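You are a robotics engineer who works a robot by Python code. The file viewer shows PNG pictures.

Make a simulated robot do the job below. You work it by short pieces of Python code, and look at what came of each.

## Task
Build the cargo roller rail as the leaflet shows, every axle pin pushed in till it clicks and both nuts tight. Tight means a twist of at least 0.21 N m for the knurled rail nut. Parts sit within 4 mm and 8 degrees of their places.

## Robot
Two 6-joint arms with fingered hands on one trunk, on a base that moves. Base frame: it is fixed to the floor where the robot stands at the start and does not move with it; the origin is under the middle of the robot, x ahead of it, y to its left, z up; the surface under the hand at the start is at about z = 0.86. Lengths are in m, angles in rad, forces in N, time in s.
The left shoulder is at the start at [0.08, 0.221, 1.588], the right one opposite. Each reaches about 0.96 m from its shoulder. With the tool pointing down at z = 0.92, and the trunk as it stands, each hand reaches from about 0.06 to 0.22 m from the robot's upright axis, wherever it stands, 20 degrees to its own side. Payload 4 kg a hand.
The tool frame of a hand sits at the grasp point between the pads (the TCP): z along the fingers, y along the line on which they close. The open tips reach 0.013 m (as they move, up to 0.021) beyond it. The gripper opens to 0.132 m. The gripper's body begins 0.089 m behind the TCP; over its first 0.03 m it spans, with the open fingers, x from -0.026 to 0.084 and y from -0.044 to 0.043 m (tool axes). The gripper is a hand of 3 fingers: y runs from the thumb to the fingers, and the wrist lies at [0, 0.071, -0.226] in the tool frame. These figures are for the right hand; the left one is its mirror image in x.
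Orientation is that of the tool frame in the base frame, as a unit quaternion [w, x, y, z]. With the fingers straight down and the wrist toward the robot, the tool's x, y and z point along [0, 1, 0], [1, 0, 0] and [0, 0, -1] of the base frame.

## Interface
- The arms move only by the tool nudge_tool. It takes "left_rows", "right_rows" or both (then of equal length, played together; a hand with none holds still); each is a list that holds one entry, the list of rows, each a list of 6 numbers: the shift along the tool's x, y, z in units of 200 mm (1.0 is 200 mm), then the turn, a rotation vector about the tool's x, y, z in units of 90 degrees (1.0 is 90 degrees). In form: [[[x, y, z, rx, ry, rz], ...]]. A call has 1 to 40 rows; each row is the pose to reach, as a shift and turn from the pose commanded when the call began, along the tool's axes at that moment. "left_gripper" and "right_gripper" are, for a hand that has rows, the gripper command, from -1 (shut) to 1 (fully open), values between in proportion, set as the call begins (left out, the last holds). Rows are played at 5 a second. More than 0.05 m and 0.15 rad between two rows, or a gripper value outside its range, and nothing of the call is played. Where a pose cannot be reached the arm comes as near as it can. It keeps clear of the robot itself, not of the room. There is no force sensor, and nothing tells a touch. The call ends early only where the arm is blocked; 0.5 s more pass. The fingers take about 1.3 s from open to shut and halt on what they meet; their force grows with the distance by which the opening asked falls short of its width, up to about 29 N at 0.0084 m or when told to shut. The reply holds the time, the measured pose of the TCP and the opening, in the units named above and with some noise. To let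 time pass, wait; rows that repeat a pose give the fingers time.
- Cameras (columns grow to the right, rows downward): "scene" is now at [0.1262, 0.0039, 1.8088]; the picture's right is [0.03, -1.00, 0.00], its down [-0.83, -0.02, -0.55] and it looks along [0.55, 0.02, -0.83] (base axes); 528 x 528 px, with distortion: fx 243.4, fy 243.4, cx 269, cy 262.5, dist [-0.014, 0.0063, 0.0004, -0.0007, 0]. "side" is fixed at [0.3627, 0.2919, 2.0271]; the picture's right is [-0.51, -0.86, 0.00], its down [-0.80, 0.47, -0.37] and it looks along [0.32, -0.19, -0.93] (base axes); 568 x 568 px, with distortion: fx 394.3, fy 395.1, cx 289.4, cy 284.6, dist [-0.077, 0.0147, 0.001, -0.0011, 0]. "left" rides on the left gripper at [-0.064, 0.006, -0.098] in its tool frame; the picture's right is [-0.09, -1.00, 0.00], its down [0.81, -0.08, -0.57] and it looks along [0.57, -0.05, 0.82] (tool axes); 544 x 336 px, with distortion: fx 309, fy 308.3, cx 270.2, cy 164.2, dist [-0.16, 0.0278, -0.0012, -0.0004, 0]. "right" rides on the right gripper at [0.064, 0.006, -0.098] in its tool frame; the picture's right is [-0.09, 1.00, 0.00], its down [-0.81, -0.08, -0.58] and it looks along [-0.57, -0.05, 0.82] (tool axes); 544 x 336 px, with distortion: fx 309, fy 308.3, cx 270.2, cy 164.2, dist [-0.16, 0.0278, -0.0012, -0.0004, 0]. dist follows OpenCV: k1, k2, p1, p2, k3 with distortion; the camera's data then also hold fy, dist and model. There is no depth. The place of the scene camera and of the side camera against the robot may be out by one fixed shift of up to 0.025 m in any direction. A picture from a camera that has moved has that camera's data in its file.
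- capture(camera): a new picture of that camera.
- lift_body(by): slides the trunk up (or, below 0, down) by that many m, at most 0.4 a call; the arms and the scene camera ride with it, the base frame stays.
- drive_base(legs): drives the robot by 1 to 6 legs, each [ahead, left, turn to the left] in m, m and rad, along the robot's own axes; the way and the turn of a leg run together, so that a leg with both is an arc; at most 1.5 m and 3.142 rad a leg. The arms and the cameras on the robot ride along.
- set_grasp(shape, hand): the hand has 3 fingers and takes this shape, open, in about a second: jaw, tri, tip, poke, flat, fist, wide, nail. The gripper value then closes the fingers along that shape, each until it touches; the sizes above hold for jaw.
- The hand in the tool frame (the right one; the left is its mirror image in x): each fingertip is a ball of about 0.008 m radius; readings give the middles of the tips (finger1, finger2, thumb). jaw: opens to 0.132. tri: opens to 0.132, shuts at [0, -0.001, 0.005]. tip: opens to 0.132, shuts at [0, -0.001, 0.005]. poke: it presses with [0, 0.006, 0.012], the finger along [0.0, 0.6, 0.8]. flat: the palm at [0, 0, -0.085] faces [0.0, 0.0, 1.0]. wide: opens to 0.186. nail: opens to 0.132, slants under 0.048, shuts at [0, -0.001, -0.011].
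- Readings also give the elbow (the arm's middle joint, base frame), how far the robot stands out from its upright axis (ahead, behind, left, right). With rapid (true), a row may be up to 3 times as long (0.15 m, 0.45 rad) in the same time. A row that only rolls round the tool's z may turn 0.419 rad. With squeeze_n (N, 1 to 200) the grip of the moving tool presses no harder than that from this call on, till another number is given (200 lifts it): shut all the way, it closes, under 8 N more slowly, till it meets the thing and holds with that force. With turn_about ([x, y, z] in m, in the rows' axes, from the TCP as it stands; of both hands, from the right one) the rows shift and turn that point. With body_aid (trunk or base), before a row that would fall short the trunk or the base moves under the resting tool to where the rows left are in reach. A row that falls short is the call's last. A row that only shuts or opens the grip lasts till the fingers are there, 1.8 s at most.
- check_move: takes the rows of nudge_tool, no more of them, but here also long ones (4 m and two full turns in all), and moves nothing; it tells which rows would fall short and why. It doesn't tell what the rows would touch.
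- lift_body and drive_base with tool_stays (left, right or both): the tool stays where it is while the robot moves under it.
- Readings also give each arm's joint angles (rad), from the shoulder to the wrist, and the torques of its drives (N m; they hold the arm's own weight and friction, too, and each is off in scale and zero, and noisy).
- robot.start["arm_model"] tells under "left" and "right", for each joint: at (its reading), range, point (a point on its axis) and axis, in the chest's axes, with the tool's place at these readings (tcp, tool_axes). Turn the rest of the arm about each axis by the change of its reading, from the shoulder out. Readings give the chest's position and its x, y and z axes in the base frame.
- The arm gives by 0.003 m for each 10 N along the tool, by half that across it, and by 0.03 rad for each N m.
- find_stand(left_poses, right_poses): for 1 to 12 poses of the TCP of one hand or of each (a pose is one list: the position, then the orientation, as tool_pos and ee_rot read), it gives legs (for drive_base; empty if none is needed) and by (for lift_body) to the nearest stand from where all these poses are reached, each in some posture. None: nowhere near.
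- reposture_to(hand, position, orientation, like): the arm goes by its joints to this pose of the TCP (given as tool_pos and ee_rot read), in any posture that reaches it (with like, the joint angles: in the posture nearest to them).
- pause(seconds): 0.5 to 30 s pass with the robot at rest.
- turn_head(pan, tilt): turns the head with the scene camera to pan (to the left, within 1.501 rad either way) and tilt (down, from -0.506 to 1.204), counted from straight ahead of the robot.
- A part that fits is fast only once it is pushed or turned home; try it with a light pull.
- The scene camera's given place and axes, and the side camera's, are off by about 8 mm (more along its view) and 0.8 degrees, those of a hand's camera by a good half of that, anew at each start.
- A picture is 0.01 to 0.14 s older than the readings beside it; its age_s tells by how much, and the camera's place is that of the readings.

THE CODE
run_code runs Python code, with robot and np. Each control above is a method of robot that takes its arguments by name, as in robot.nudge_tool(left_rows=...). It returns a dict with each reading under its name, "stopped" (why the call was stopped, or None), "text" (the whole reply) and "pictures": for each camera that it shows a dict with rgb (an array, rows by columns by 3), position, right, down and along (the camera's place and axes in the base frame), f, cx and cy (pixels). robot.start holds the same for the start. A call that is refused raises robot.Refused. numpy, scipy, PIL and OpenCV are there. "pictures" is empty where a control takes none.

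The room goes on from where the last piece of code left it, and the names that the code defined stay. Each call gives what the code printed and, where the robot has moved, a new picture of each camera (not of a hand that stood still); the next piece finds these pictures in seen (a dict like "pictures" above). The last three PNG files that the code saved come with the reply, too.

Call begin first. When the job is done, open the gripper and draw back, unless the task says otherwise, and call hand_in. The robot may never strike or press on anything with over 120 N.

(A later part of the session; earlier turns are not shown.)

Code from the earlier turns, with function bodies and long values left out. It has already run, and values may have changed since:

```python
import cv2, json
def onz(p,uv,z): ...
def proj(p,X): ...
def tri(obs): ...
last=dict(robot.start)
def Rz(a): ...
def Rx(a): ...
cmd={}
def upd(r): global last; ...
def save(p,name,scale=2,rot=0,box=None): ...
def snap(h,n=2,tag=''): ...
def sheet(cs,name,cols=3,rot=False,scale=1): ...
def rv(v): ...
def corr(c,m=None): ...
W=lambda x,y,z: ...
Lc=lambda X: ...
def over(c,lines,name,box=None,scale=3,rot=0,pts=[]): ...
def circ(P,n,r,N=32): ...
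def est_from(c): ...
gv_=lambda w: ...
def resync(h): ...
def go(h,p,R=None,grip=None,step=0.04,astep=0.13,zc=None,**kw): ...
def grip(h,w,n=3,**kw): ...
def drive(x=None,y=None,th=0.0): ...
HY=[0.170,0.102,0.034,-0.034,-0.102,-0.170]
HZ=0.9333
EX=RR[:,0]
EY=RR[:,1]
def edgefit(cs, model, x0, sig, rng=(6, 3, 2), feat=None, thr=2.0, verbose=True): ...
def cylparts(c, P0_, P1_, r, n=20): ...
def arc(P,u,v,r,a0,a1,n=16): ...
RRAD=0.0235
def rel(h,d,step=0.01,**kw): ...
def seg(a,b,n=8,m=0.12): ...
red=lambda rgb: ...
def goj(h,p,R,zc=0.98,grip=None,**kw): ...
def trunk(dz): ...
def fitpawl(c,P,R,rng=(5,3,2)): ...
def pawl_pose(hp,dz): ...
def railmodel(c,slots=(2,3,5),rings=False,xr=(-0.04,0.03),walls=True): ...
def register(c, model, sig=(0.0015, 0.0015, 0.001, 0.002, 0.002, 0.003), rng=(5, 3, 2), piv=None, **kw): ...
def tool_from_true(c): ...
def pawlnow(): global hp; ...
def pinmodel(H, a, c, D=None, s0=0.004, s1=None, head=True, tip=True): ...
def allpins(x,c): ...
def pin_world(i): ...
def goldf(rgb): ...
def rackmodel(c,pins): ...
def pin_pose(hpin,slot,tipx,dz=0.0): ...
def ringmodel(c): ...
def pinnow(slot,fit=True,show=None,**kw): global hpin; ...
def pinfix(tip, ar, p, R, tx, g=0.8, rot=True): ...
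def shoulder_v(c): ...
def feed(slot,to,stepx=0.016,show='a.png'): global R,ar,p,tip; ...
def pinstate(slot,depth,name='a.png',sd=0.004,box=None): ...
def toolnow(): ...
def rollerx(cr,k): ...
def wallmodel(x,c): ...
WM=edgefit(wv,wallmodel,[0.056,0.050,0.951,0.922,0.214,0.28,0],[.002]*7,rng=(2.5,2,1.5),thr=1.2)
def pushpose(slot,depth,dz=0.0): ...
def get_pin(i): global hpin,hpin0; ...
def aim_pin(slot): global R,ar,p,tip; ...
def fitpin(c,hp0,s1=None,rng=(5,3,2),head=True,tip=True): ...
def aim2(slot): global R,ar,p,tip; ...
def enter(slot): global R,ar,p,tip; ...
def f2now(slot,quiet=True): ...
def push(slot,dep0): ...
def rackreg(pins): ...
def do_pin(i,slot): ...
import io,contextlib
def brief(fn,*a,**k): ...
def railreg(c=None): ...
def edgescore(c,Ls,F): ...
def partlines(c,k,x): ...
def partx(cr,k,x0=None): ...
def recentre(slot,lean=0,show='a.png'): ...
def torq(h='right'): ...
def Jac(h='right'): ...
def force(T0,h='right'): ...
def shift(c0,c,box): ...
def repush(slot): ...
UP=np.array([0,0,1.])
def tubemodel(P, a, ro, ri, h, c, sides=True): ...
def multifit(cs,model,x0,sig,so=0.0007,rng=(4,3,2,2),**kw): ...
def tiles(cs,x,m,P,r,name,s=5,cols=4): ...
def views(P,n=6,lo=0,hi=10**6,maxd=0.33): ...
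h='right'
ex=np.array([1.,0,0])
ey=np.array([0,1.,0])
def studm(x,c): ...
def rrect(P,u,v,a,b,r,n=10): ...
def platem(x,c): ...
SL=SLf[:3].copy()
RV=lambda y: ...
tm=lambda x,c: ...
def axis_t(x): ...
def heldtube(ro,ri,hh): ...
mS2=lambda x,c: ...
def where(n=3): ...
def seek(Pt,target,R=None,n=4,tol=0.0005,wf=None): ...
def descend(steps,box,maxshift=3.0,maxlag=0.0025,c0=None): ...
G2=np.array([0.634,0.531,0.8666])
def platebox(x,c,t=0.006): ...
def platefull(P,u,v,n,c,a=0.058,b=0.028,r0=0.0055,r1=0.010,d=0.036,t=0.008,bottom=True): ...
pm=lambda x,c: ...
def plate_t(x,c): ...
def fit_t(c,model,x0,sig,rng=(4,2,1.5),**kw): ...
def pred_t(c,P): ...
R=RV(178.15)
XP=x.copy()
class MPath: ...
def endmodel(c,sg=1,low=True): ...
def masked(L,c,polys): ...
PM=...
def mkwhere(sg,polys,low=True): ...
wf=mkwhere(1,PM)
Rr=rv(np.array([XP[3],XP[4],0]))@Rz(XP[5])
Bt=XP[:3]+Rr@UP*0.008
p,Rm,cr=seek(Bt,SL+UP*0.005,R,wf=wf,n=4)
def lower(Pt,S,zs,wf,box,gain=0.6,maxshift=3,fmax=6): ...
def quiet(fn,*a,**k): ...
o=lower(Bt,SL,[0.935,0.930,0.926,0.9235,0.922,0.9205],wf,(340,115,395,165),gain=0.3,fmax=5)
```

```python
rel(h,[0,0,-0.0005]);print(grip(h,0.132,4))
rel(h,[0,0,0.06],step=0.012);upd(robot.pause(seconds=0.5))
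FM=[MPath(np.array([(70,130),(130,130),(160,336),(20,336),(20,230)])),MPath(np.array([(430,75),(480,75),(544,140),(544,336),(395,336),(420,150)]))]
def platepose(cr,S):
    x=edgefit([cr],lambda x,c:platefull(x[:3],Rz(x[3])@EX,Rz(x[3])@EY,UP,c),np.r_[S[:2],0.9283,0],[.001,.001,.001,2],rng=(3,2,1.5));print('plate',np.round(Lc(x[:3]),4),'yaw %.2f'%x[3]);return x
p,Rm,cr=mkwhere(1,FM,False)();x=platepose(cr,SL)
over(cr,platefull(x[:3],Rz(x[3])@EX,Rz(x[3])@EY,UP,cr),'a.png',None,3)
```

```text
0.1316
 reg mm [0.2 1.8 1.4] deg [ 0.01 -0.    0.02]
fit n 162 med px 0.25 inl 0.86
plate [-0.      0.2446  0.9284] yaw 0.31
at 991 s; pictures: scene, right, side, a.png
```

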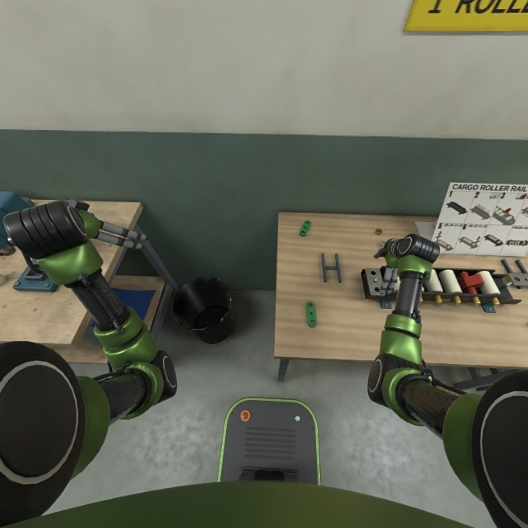

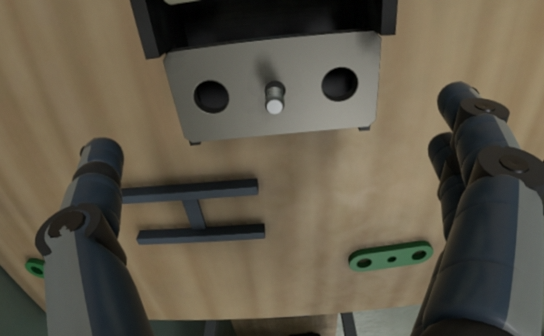

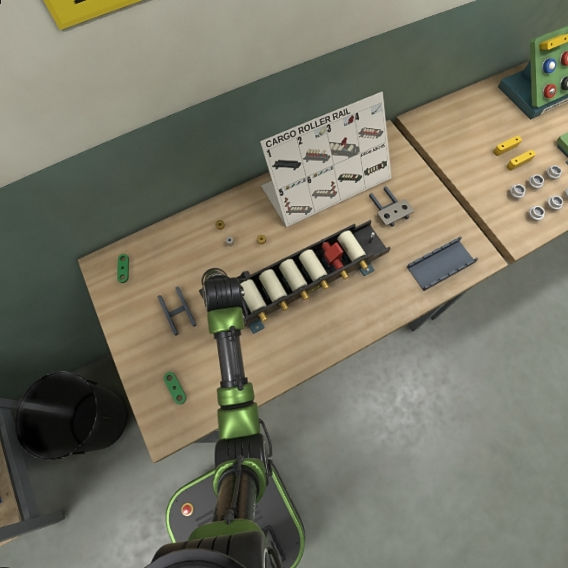

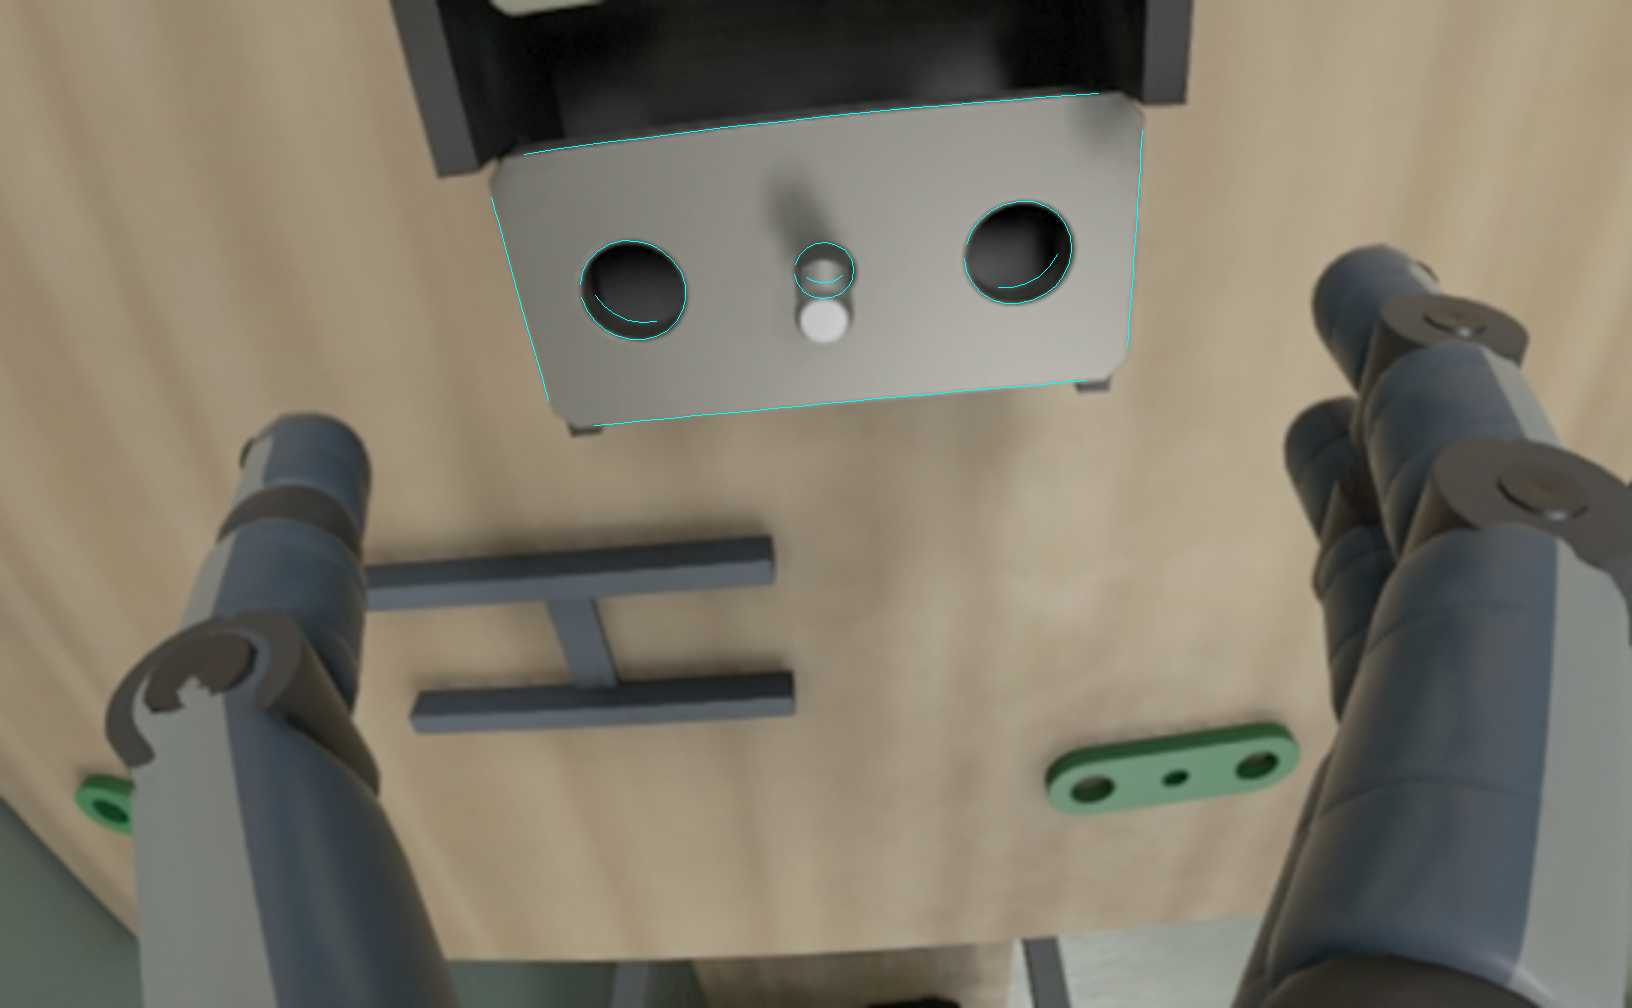

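```python
go(h,np.r_[cmd[h][0][:2],1.04],RV(190))
go(h,[0.74,0.50,1.04],RV(268),zc=1.0)
drive(0.10,0.56)
go(h,G2+[0,0,0.11],RV(276),zc=0.95)
LV=[]
for dp,y in[([0,0,0.06],240),([-0.02,0,0.035],280),([0,0,0.03],276)]:
    go(h,G2+dp,RV(y));upd(robot.pause(seconds=0.5));LV.append(snap(h,3))
sheet(LV,'a.png',cols=2,scale=1.7)
```

```text
drive None [0.0976, 0.5632, -0.033] [0.1021, 0.5644, 1.5245]
at 1005 s; pictures: scene, right, left, side, a.png
```

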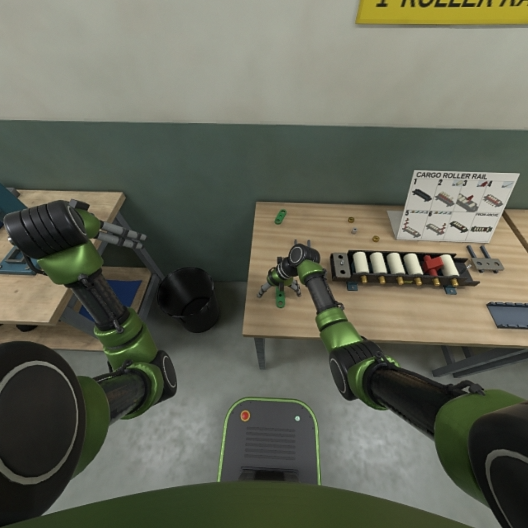

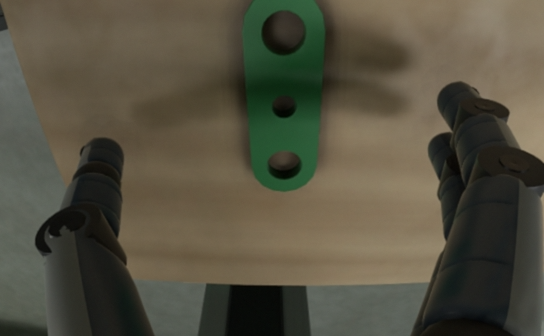

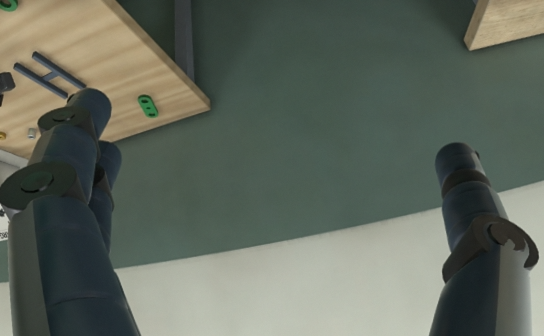

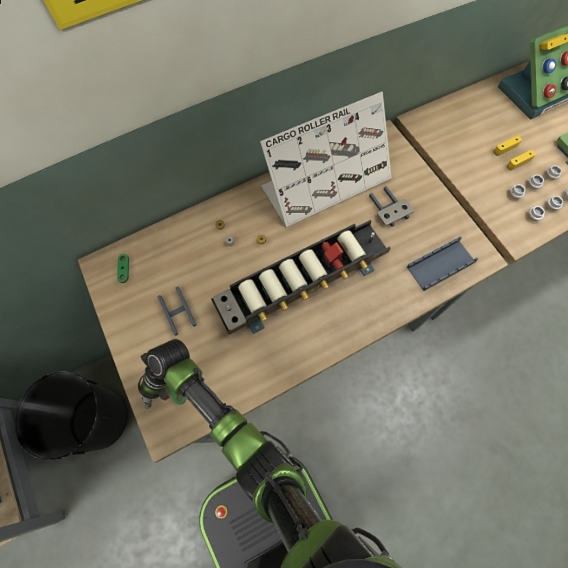

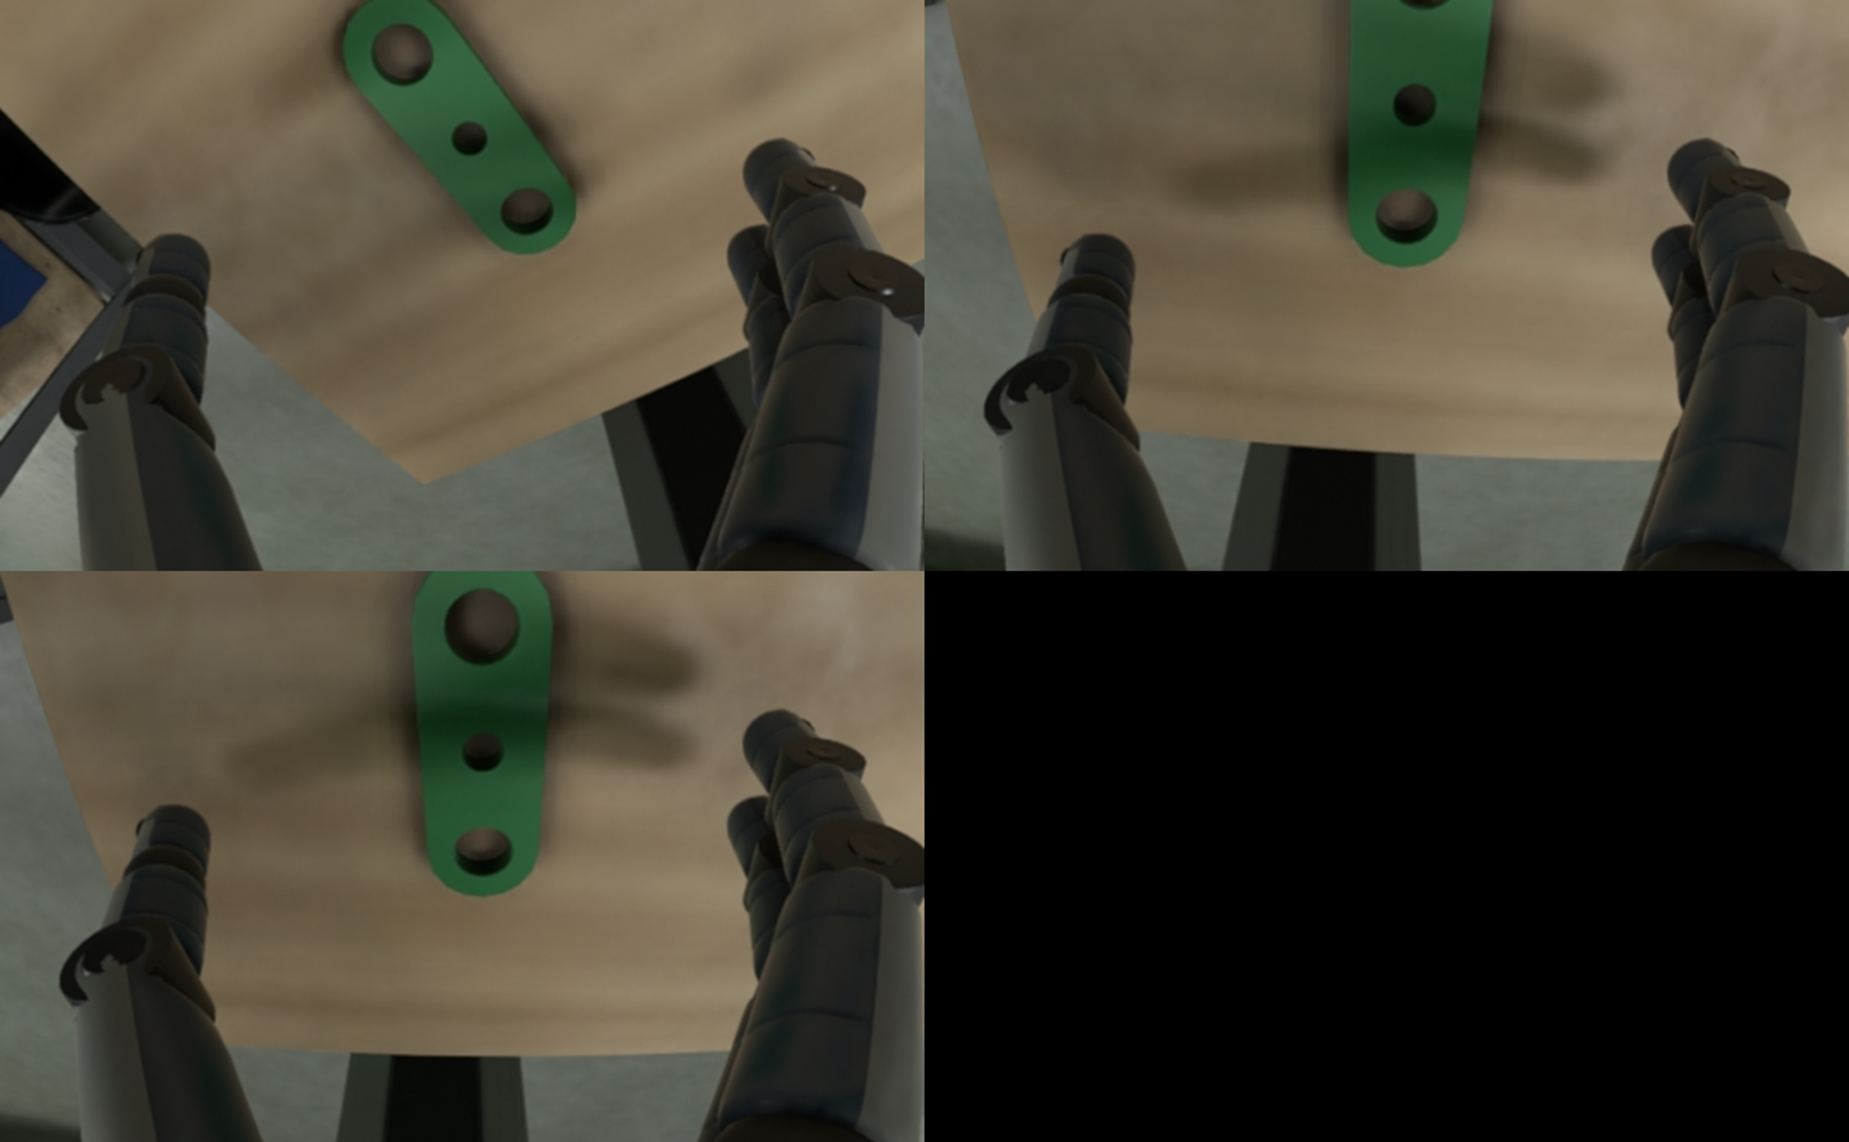

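```python
cs=[corr(c) for c in LV]
A=tri([(cs[0],(469/1.7,138/1.7)),(cs[1],((1414-925)/1.7,104/1.7)),(cs[2],(482/1.7,(752-571)/1.7))]);print(A)
Hn=onz(cs[2],(482/1.7,(626-571)/1.7),0.868);Hf=onz(cs[2],(484/1.7,(852-571)/1.7),0.868);print(Hn,Hf,np.linalg.norm(Hn-Hf),np.degrees(np.arctan2(*(Hn-Hf)[[1,0]])))
print(np.linalg.norm(onz(cs[2],(417/1.7,(752-571)/1.7),0.868)-onz(cs[2],(547/1.7,(752-571)/1.7),0.868)))
def linkfull(P,u,v,n,c,b=0.017,r0=0.0055,r1=0.009,d=0.034,t=0.008,bottom=True):
    L=[]
    for Q,r,k in((P,r0,18),(P+d*u,r1,24),(P-d*u,r1,24)):
        L.append(arc(Q,u,v,r,0,360-360/k,k))
        if bottom:
            dd=Q-c['position'];dd-=n*(dd@n);dd/=np.linalg.norm(dd);L.append(arc(Q-n*t,dd,np.cross(n,dd),r,-40,40,6))
    for s in(1,-1):
        L.append(seg(P+s*b*v-d*u,P+s*b*v+d*u,24,0.02));L.append(arc(P+s*d*u,s*u,v,b,-80,80,14))
    return L
lm=lambda x,c:linkfull(x[:3],Rz(x[3])@ex,Rz(x[3])@ey,UP,c,*x[4:9])
C=(Hn+Hf)/2
x,m=multifit(cs,lm,np.r_[C,np.degrees(np.arctan2(*(Hn-Hf)[[1,0]])),0.018,0.0055,0.009,np.linalg.norm(Hn-Hf)/2,0.008],[.002,.002,.001,3,.003,.001,.002,.003,.003],rng=(5,3,2,1.5));print(np.round(x[:9],4));print(np.round(x[9:].reshape(-1,3)*1000,1));LK=x[:9].copy()
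tiles(cs,x,m,x[:3],100,'a.png',s=3,cols=3)
```

```text
(array([0.6351, 0.5275, 0.8625]), [array([-0.5,  0.6]), array([0.6, 1.5]), array([ 0.2, -1.6])])
[0.6705 0.5286 0.868 ] [0.6031 0.5264 0.868 ] 0.067403783524726 1.8911755494521998
0.0357671616933046
fit n 432 med px 0.21 inl 0.93
[0.6369 0.5278 0.868  1.651  0.0172 0.0057 0.0092 0.0336 0.0086]
[[-0.1 -1.7 -0.4]
 [ 0.4  0.3  0.3]
 [-0.2  0.   0. ]]
at 1005 s; pictures: a.png
```

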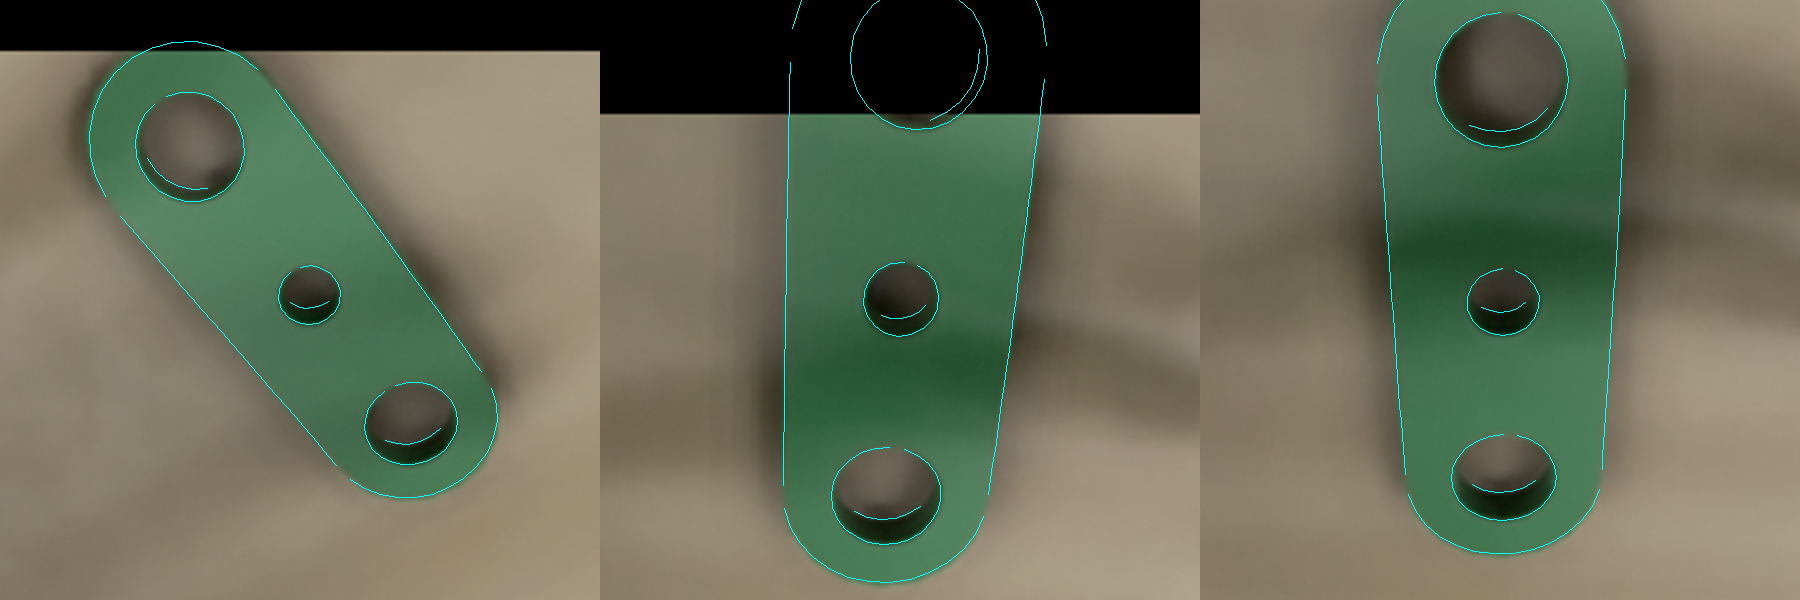

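```python
LD=dict(b=0.017,r0=0.0056,r1=0.0091,d=0.0332,t=0.008)
def link_t(x,c):
    Rr=rv(np.array([x[3],x[4],0]))@Rz(x[5]);return linkfull(x[:3],Rr@ex,Rr@ey,-Rr@UP,c,**LD)
R=RV(270+LK[3]);P=np.r_[LK[:2],0.8688]
go(h,P+[0,0,0.012],R,grip=gv_(0.05));upd(robot.pause(seconds=0.7));c=snap(h,3)
x,tc=fit_t(c,link_t,np.r_[pred_t(c,P),0,0,0],[.002,.002,.002,.005,.005,1]);print(np.round(x,4),pred_t(c,P),last['right_fingertips'])
d=R@(x[:3]-[0,0,0.008]);go(h,cmd[h][0]+d,R,step=0.004);upd(robot.pause(seconds=0.5));T0=torq()
for i in range(6):
    c=snap(h,2);x,tc=fit_t(c,link_t,np.r_[0,0,0.008-0.001*i,0,0,0],[.002,.002,.002,.005,.005,1],verbose=False);F=force(T0)
    print(np.round(x,4),np.round(F,1),np.array(last['right_fingertips'])[:,2],'z %.4f'%est_from(c)[0][2])
    if F[2]<-2.0: break
    rel(h,[0,0,-0.001])
over(tc,link_t(x,tc),'a.png',None,3)
```

```text
fit n 164 med px 0.24 inl 0.88
[0.0013 0.0019 0.0106 0.0002 0.0066 0.1424] [0.0006 0.0015 0.0125] [[0.0119, 0.033, 0.0055], [-0.0121, 0.0326, 0.0048], [-0.0006, -0.0335, 0.0033]]
[-0.0001  0.0001  0.0079  0.0012  0.0057  0.1645] [0. 0. 0.] [0.0055 0.0048 0.0039] z 0.8776
[-0.     -0.      0.0074  0.0011  0.0064  0.1877] [ 0.4  0.3 -0.8] [0.0055 0.0048 0.0039] z 0.8783
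[-0.0002 -0.0004  0.007   0.001   0.0051  0.1726] [ 0.4  0.3 -0.7] [0.0055 0.0048 0.0039] z 0.8752
[-0.0004 -0.0002  0.0056  0.0006  0.0031  0.1381] [ 0.5  1.  -1.7] [0.0055 0.0048 0.0039] z 0.8747
[-0.0004  0.      0.0051  0.0008  0.0044  0.1472] [-0.   0.4 -3.3] [0.0055 0.0048 0.0039] z 0.8745
at 1009 s; pictures: scene, right, side, a.png
```

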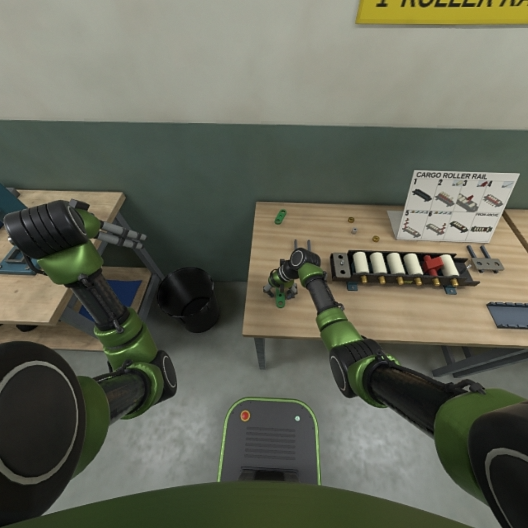

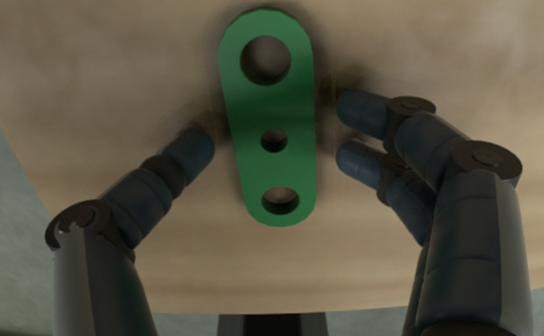

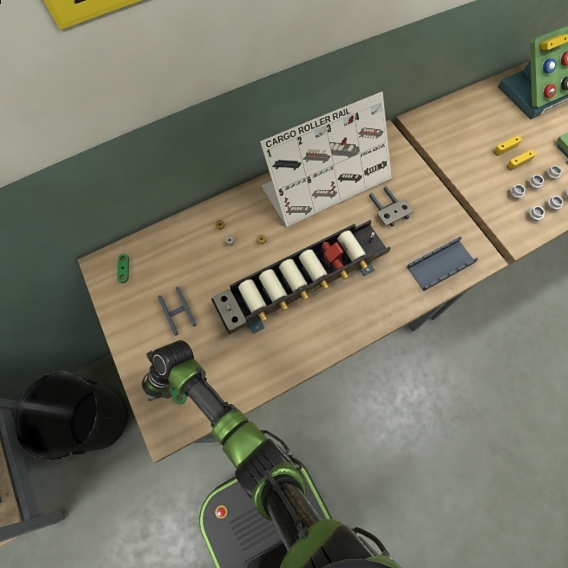

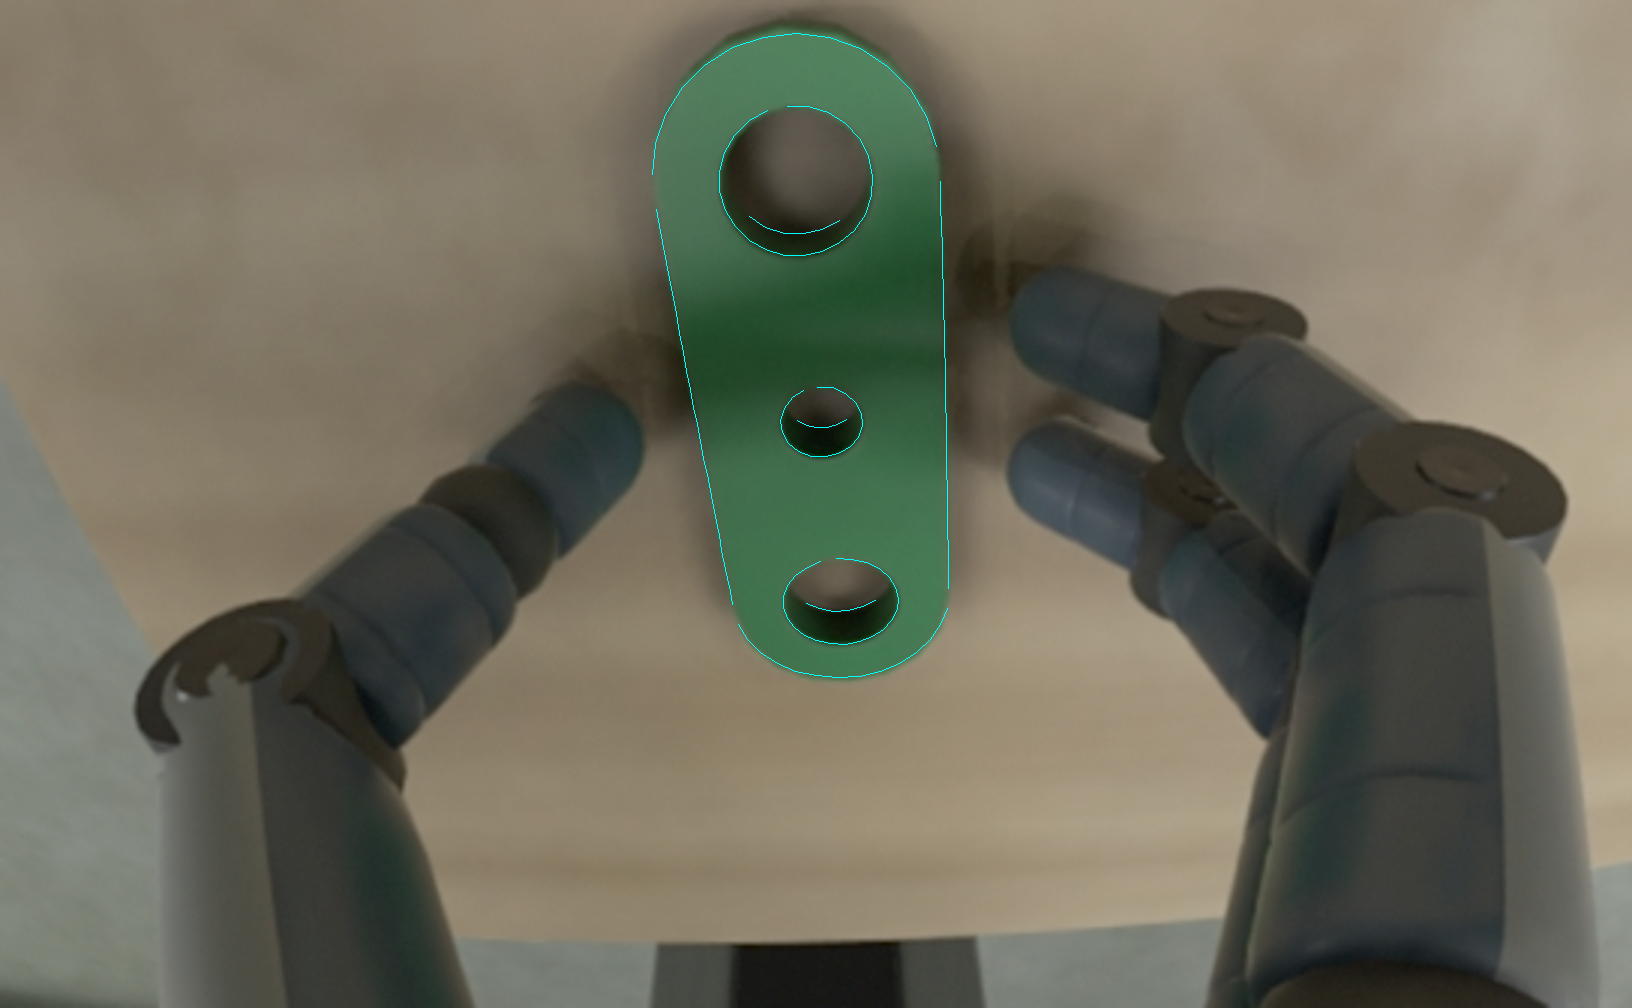

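```python
R2=R@Rx(-1.5);go(h,cmd[h][0]+[0,0,-0.0013],R2);upd(robot.pause(seconds=0.5));print(force(T0))
print(grip(h,0.0,6,squeeze_n=7));print(grip(h,0.0,3,squeeze_n=12),last['right_fingertips'],force(T0))
c=snap(h,2);x,tc=fit_t(c,link_t,np.r_[0,0,0.0045,0.02,0,0],[.002,.002,.002,.03,.02,2]);print(np.round(x,4))
rel(h,[0,0,0.010],step=0.003)
for i in range(3):
    upd(robot.pause(seconds=1.5));c=snap(h,3);x,tc=fit_t(c,link_t,x,[.002,.002,.002,.06,.05,2]);print(np.round(x,4),last['right_fingertips'],last['right_grip_width'])
over(tc,link_t(x,tc),'a.png',None,3)
```

```text
[-1.0322  0.6214 -5.2066]
0.0318
0.0309 [[0.0121, 0.0208, 0.0052], [-0.012, 0.0215, 0.0054], [0.0001, -0.0244, 0.0038]] [-0.0236 -2.0204 -4.3289]
fit n 151 med px 0.23 inl 0.85
[ 0.0002 -0.0018  0.0051  0.0279  0.0055  0.5446]
fit n 148 med px 0.24 inl 0.86
[ 0.0001 -0.0018  0.0058  0.0165  0.0128  0.556 ] [[0.0121, 0.0208, 0.0052], [-0.012, 0.0215, 0.0054], [0.0001, -0.0244, 0.0038]] 0.0304
fit n 150 med px 0.23 inl 0.83
[ 0.0001 -0.0017  0.0058  0.0245  0.0134  0.5345] [[0.0121, 0.0208, 0.0052], [-0.012, 0.0215, 0.0054], [0.0001, -0.0244, 0.0038]] 0.0304
fit n 151 med px 0.23 inl 0.86
[ 0.     -0.0017  0.0059  0.0232  0.0116  0.5425] [[0.0121, 0.0208, 0.0052], [-0.012, 0.0215, 0.0054], [0.0001, -0.0244, 0.0038]] 0.0304
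at 1019 s; pictures: scene, right, side, a.png
```

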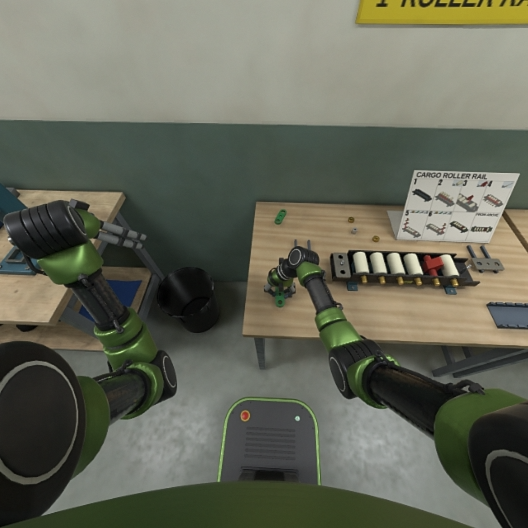

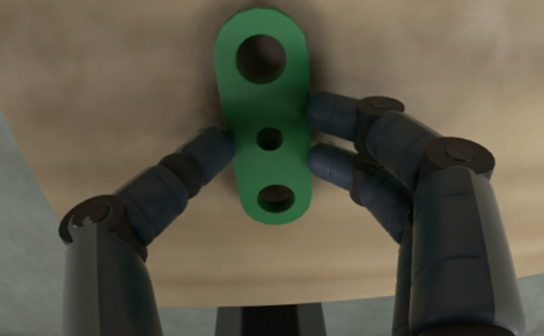

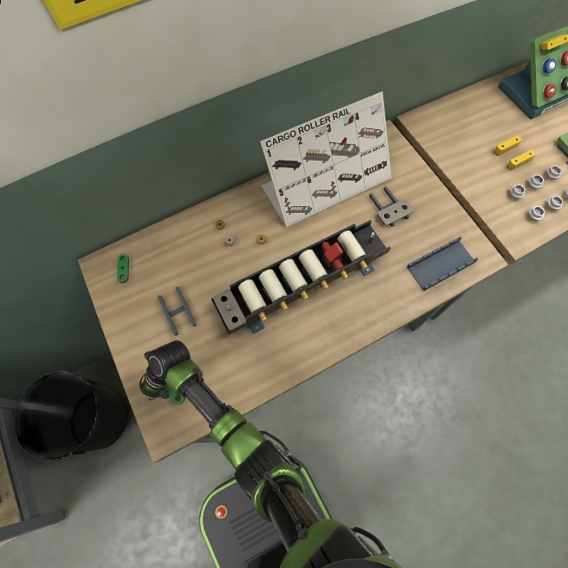

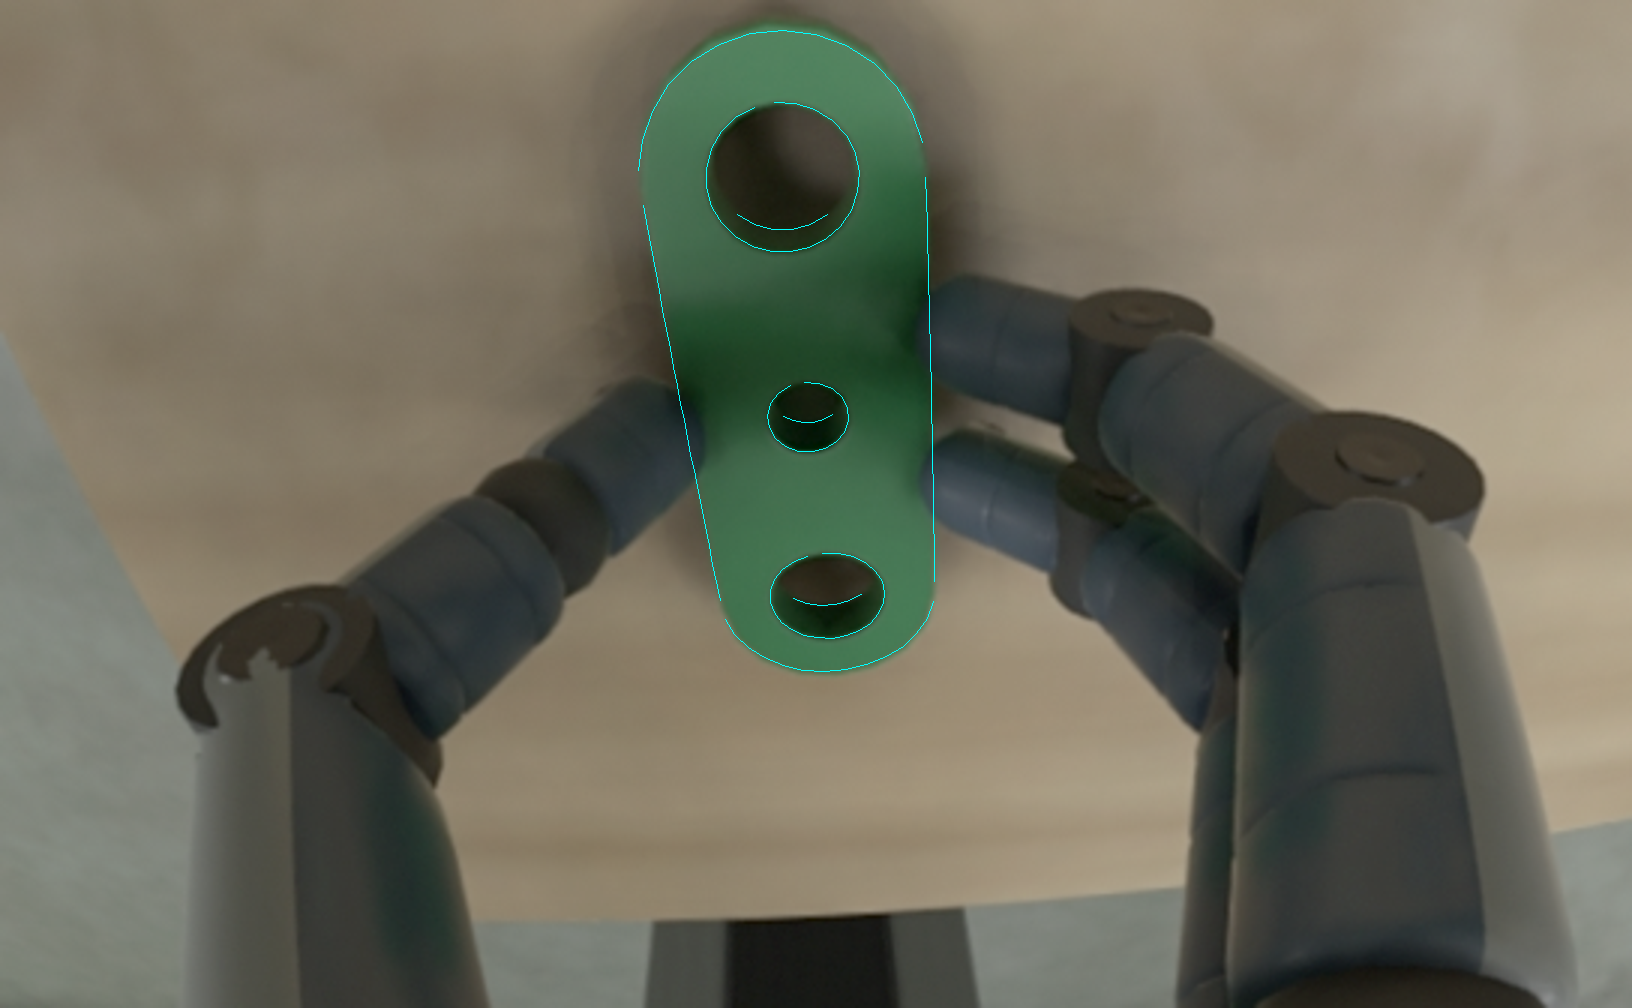

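```python
c0=c
for i in range(3):
    upd(robot.pause(seconds=5));c=snap(h,3);x,tc=fit_t(c,link_t,x,[.002,.002,.002,.06,.05,2],verbose=False);print(np.round(x,4),shift(c0,c,(240,165,310,228)),last['right_grip_width'])
```

```text
[ 0.0001 -0.0017  0.0059  0.0186  0.012   0.5781] [-0.01  0.  ] 0.0304
[ 0.0001 -0.0018  0.0059  0.0155  0.0127  0.5746] [-0.01  0.  ] 0.0304
[ 0.0001 -0.0018  0.0058  0.019   0.0129  0.5576] [-0.02  0.  ] 0.0304
at 1034 s; pictures: scene, side
```

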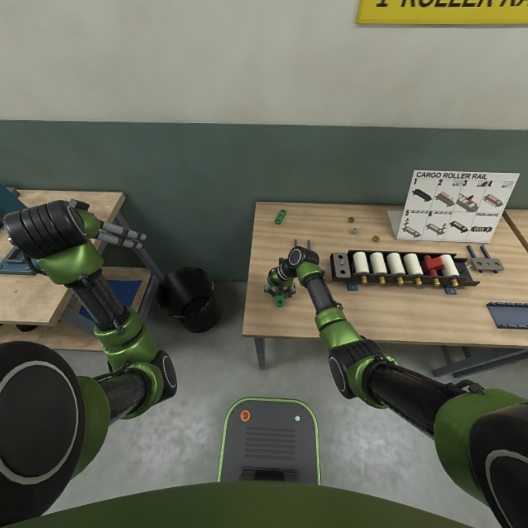

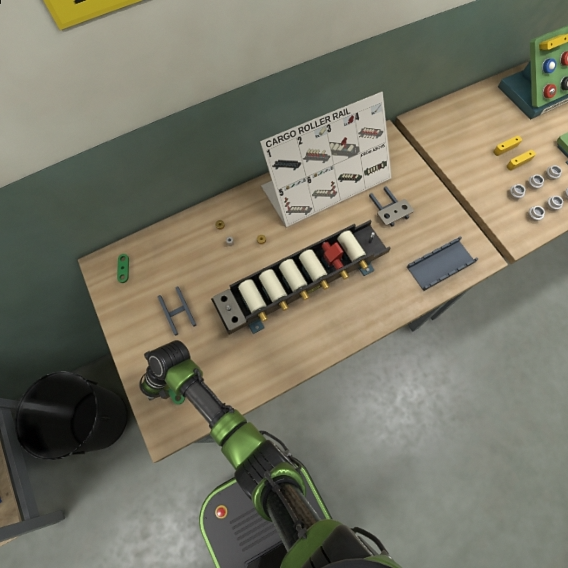

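```python
XL=x.copy();Rr=rv(np.array([XL[3],XL[4],0]))@Rz(XL[5]);R=RV(268.15)@Rr.T
go(h,np.r_[cmd[h][0][:2],1.0],step=0.015)
go(h,np.r_[SL[:2],1.0],R,step=0.02);upd(robot.pause(seconds=0.5))
c=snap(h,3);XL,tc=fit_t(c,link_t,XL,[.002,.002,.002,.02,.02,1]);print(np.round(XL,4))
Rr=rv(np.array([XL[3],XL[4],0]))@Rz(XL[5]);Bt=XL[:3]+Rr@UP*0.008
LM=[MPath(np.array([(620,0),(950,0),(960,260),(1230,270),(1500,440),(1600,1008),(1170,1008),(1170,740),(950,590),(900,700),(730,690),(690,560),(450,780),(500,1008),(160,1008),(160,620),(610,360)])/3)]
def mkwhere2(sg,polys,PP):
    def mdl(cc):
        L=endmodel(cc,sg,False)+platefull(PP[:3],Rz(PP[3])@EX,Rz(PP[3])@EY,UP,cc,bottom=False)[1:]
        return masked(L,cc,polys)
    def wf(n=3):
        c=snap('right',n);cr=register(corr(c),mdl,sig=(.0015,.0015,.0007,.001,.001,.002),rng=(4,2,2),verbose=False);p,R=tool_from_true(cr);return p,R,cr
    wf.mdl=mdl
    return wf
PPL=np.r_[W(0,0.2446,0.9284),0.3]
wf=mkwhere2(1,LM,PPL)
p,Rm,cr=seek(Bt,SL+UP*0.015,R,wf=wf,n=2)
p,Rm,cr=seek(Bt,SL+UP*0.005,R,wf=wf,n=4)
over(cr,wf.mdl(cr)+[circ(SL,UP,0.004)],'a.png',None,3)
```

```text
fit n 43 med px 0.42 inl 0.65
[ 0.0004 -0.0001  0.0044  0.0174  0.0249  2.1052]
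 reg mm [ 0.2  0.8 -0.8] deg [ 0.03 -0.   -0.01]
 seek err mm [  0.3  -0.3 -19.1] deg [-0.07  0.14  0.22]
 reg mm [1.  1.  0.9] deg [0.   0.01 0.03]
 seek err mm [-0.  -0.5 -0.8] deg [-0.1   0.03 -0.34]
 reg mm [1.1 1.1 1.1] deg [-0.    0.01  0.04]
 seek err mm [  0.   -0.4 -10.8] deg [-0.11  0.03 -0.33]
 reg mm [ 2.1 -0.7 -0.2] deg [ 0.01 -0.01 -0.02]
 seek err mm [-0.4 -2.3  0. ] deg [-0.12  0.06  0.19]
 reg mm [0.6 1.6 0.2] deg [0.01 0.01 0.03]
 seek err mm [ 0.6  2.8 -0.8] deg [ 0.44 -0.03  0.13]
 reg mm [-0.   1.4  0.5] deg [0.03 0.01 0.02]
 seek err mm [-0.3  0.4 -0.2] deg [-0.05 -0.13 -0.27]
at 1047 s; pictures: scene, right, side, a.png
```

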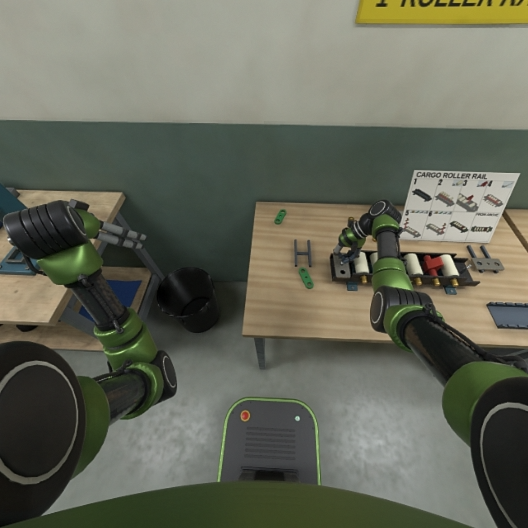

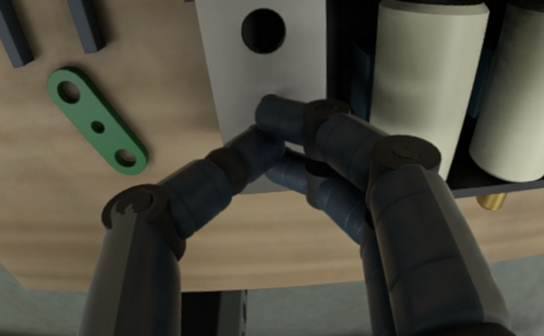

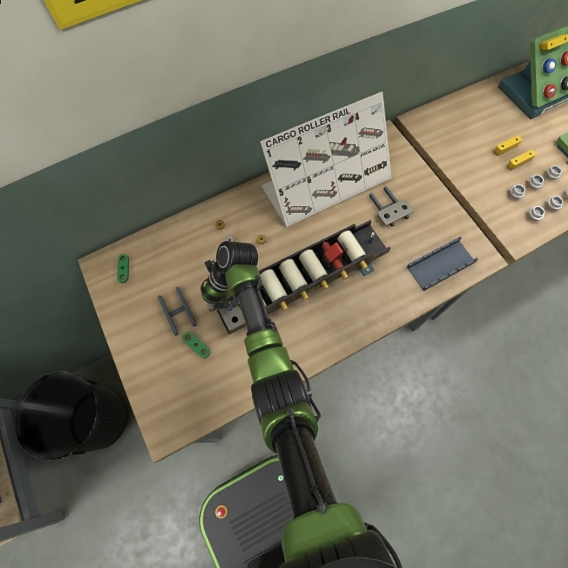

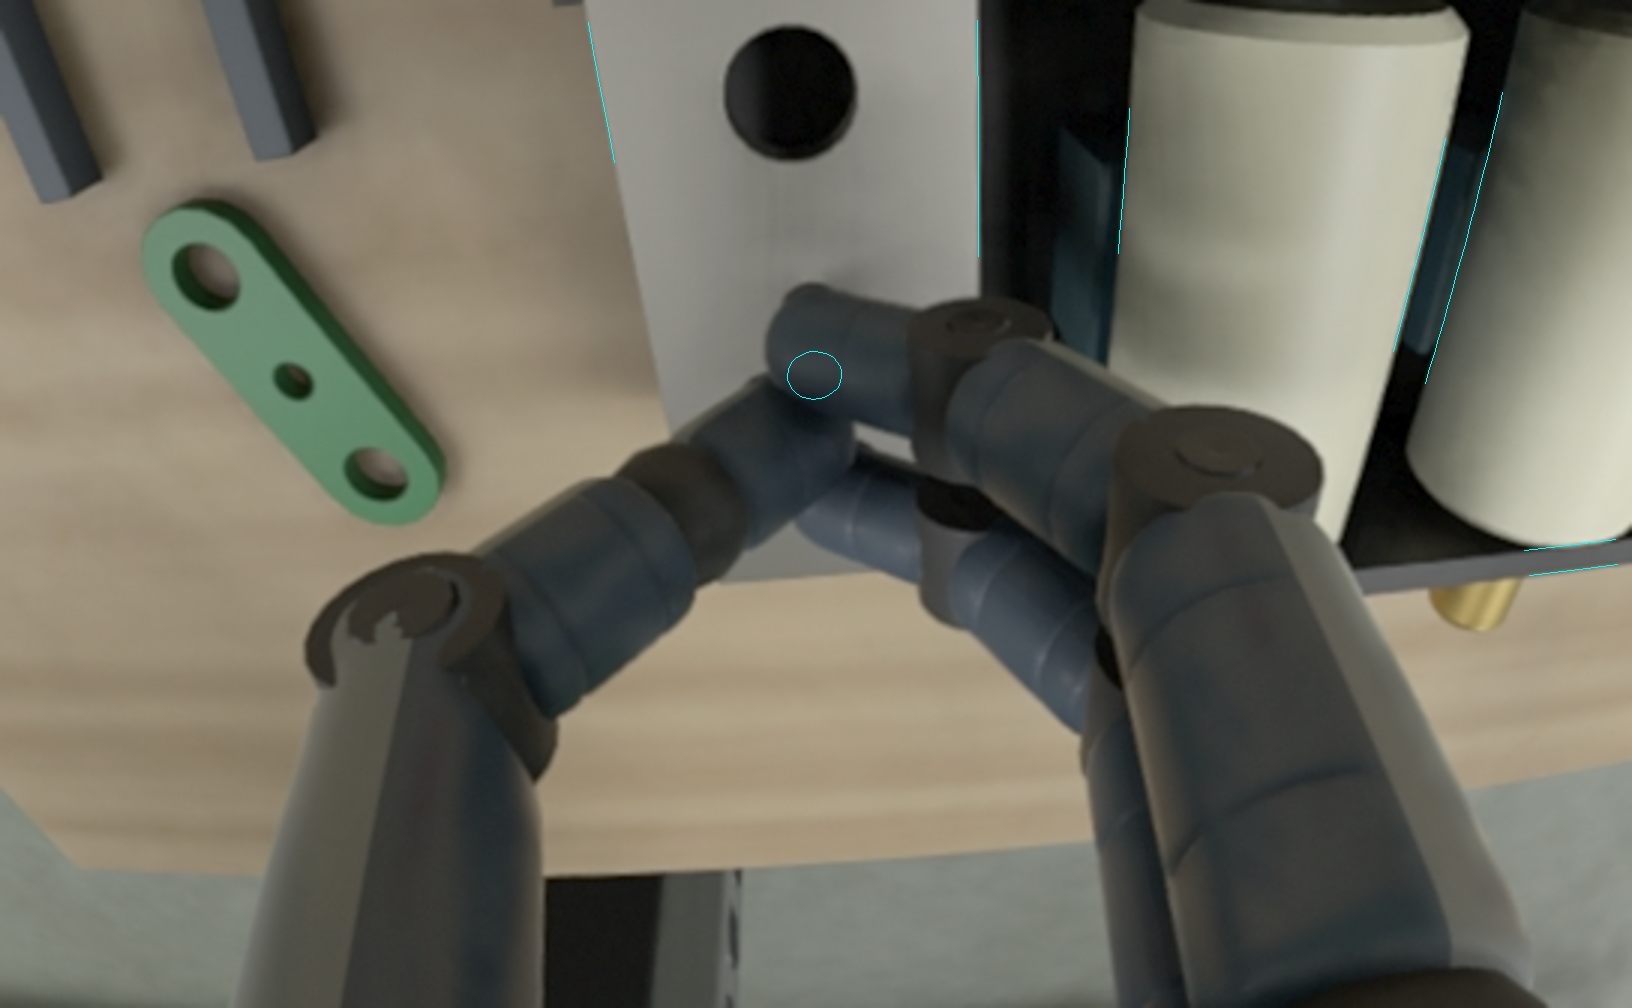

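```python
c=snap(h,2);cr=corr(c)
Hn=onz(cr,(206/3,276/3),0.8688);Hf=onz(cr,(376/3,473/3),0.8688);C=(Hn+Hf)/2;ya=np.degrees(np.arctan2(*(Hn-Hf)[[1,0]]));print(C,ya,np.linalg.norm(Hn-Hf))
rel(h,[0,0,0.05],step=0.02)
go(h,np.r_[C[:2],1.0],RV(270+ya))
r=upd(robot.set_grasp(shape='nail',hand='right'));print(r['stopped']);resync(h)
NS=[]
for w in(0.06,0.046,0.034):
    print(w,grip(h,w,6,squeeze_n=10),last['right_fingertips']);NS.append(snap(h,2))
sheet(NS,'a.png',cols=2,scale=1.7)
```

```text
[0.7198 0.4198 0.8688] 19.716543075156277 0.06615284121702762
None
0.06 0.0597 [[0.0125, 0.0378, -0.003], [-0.0119, 0.0377, -0.0036], [0.0007, -0.0389, -0.0039]]
0.046 0.0457 [[0.012, 0.0313, -0.0112], [-0.0119, 0.0311, -0.0104], [-0.0001, -0.0313, -0.0119]]
0.034 0.0336 [[0.0113, 0.0248, -0.0117], [-0.0119, 0.0246, -0.0101], [-0.0005, -0.0261, -0.012]]
at 1056 s; pictures: scene, right, side, a.png
```

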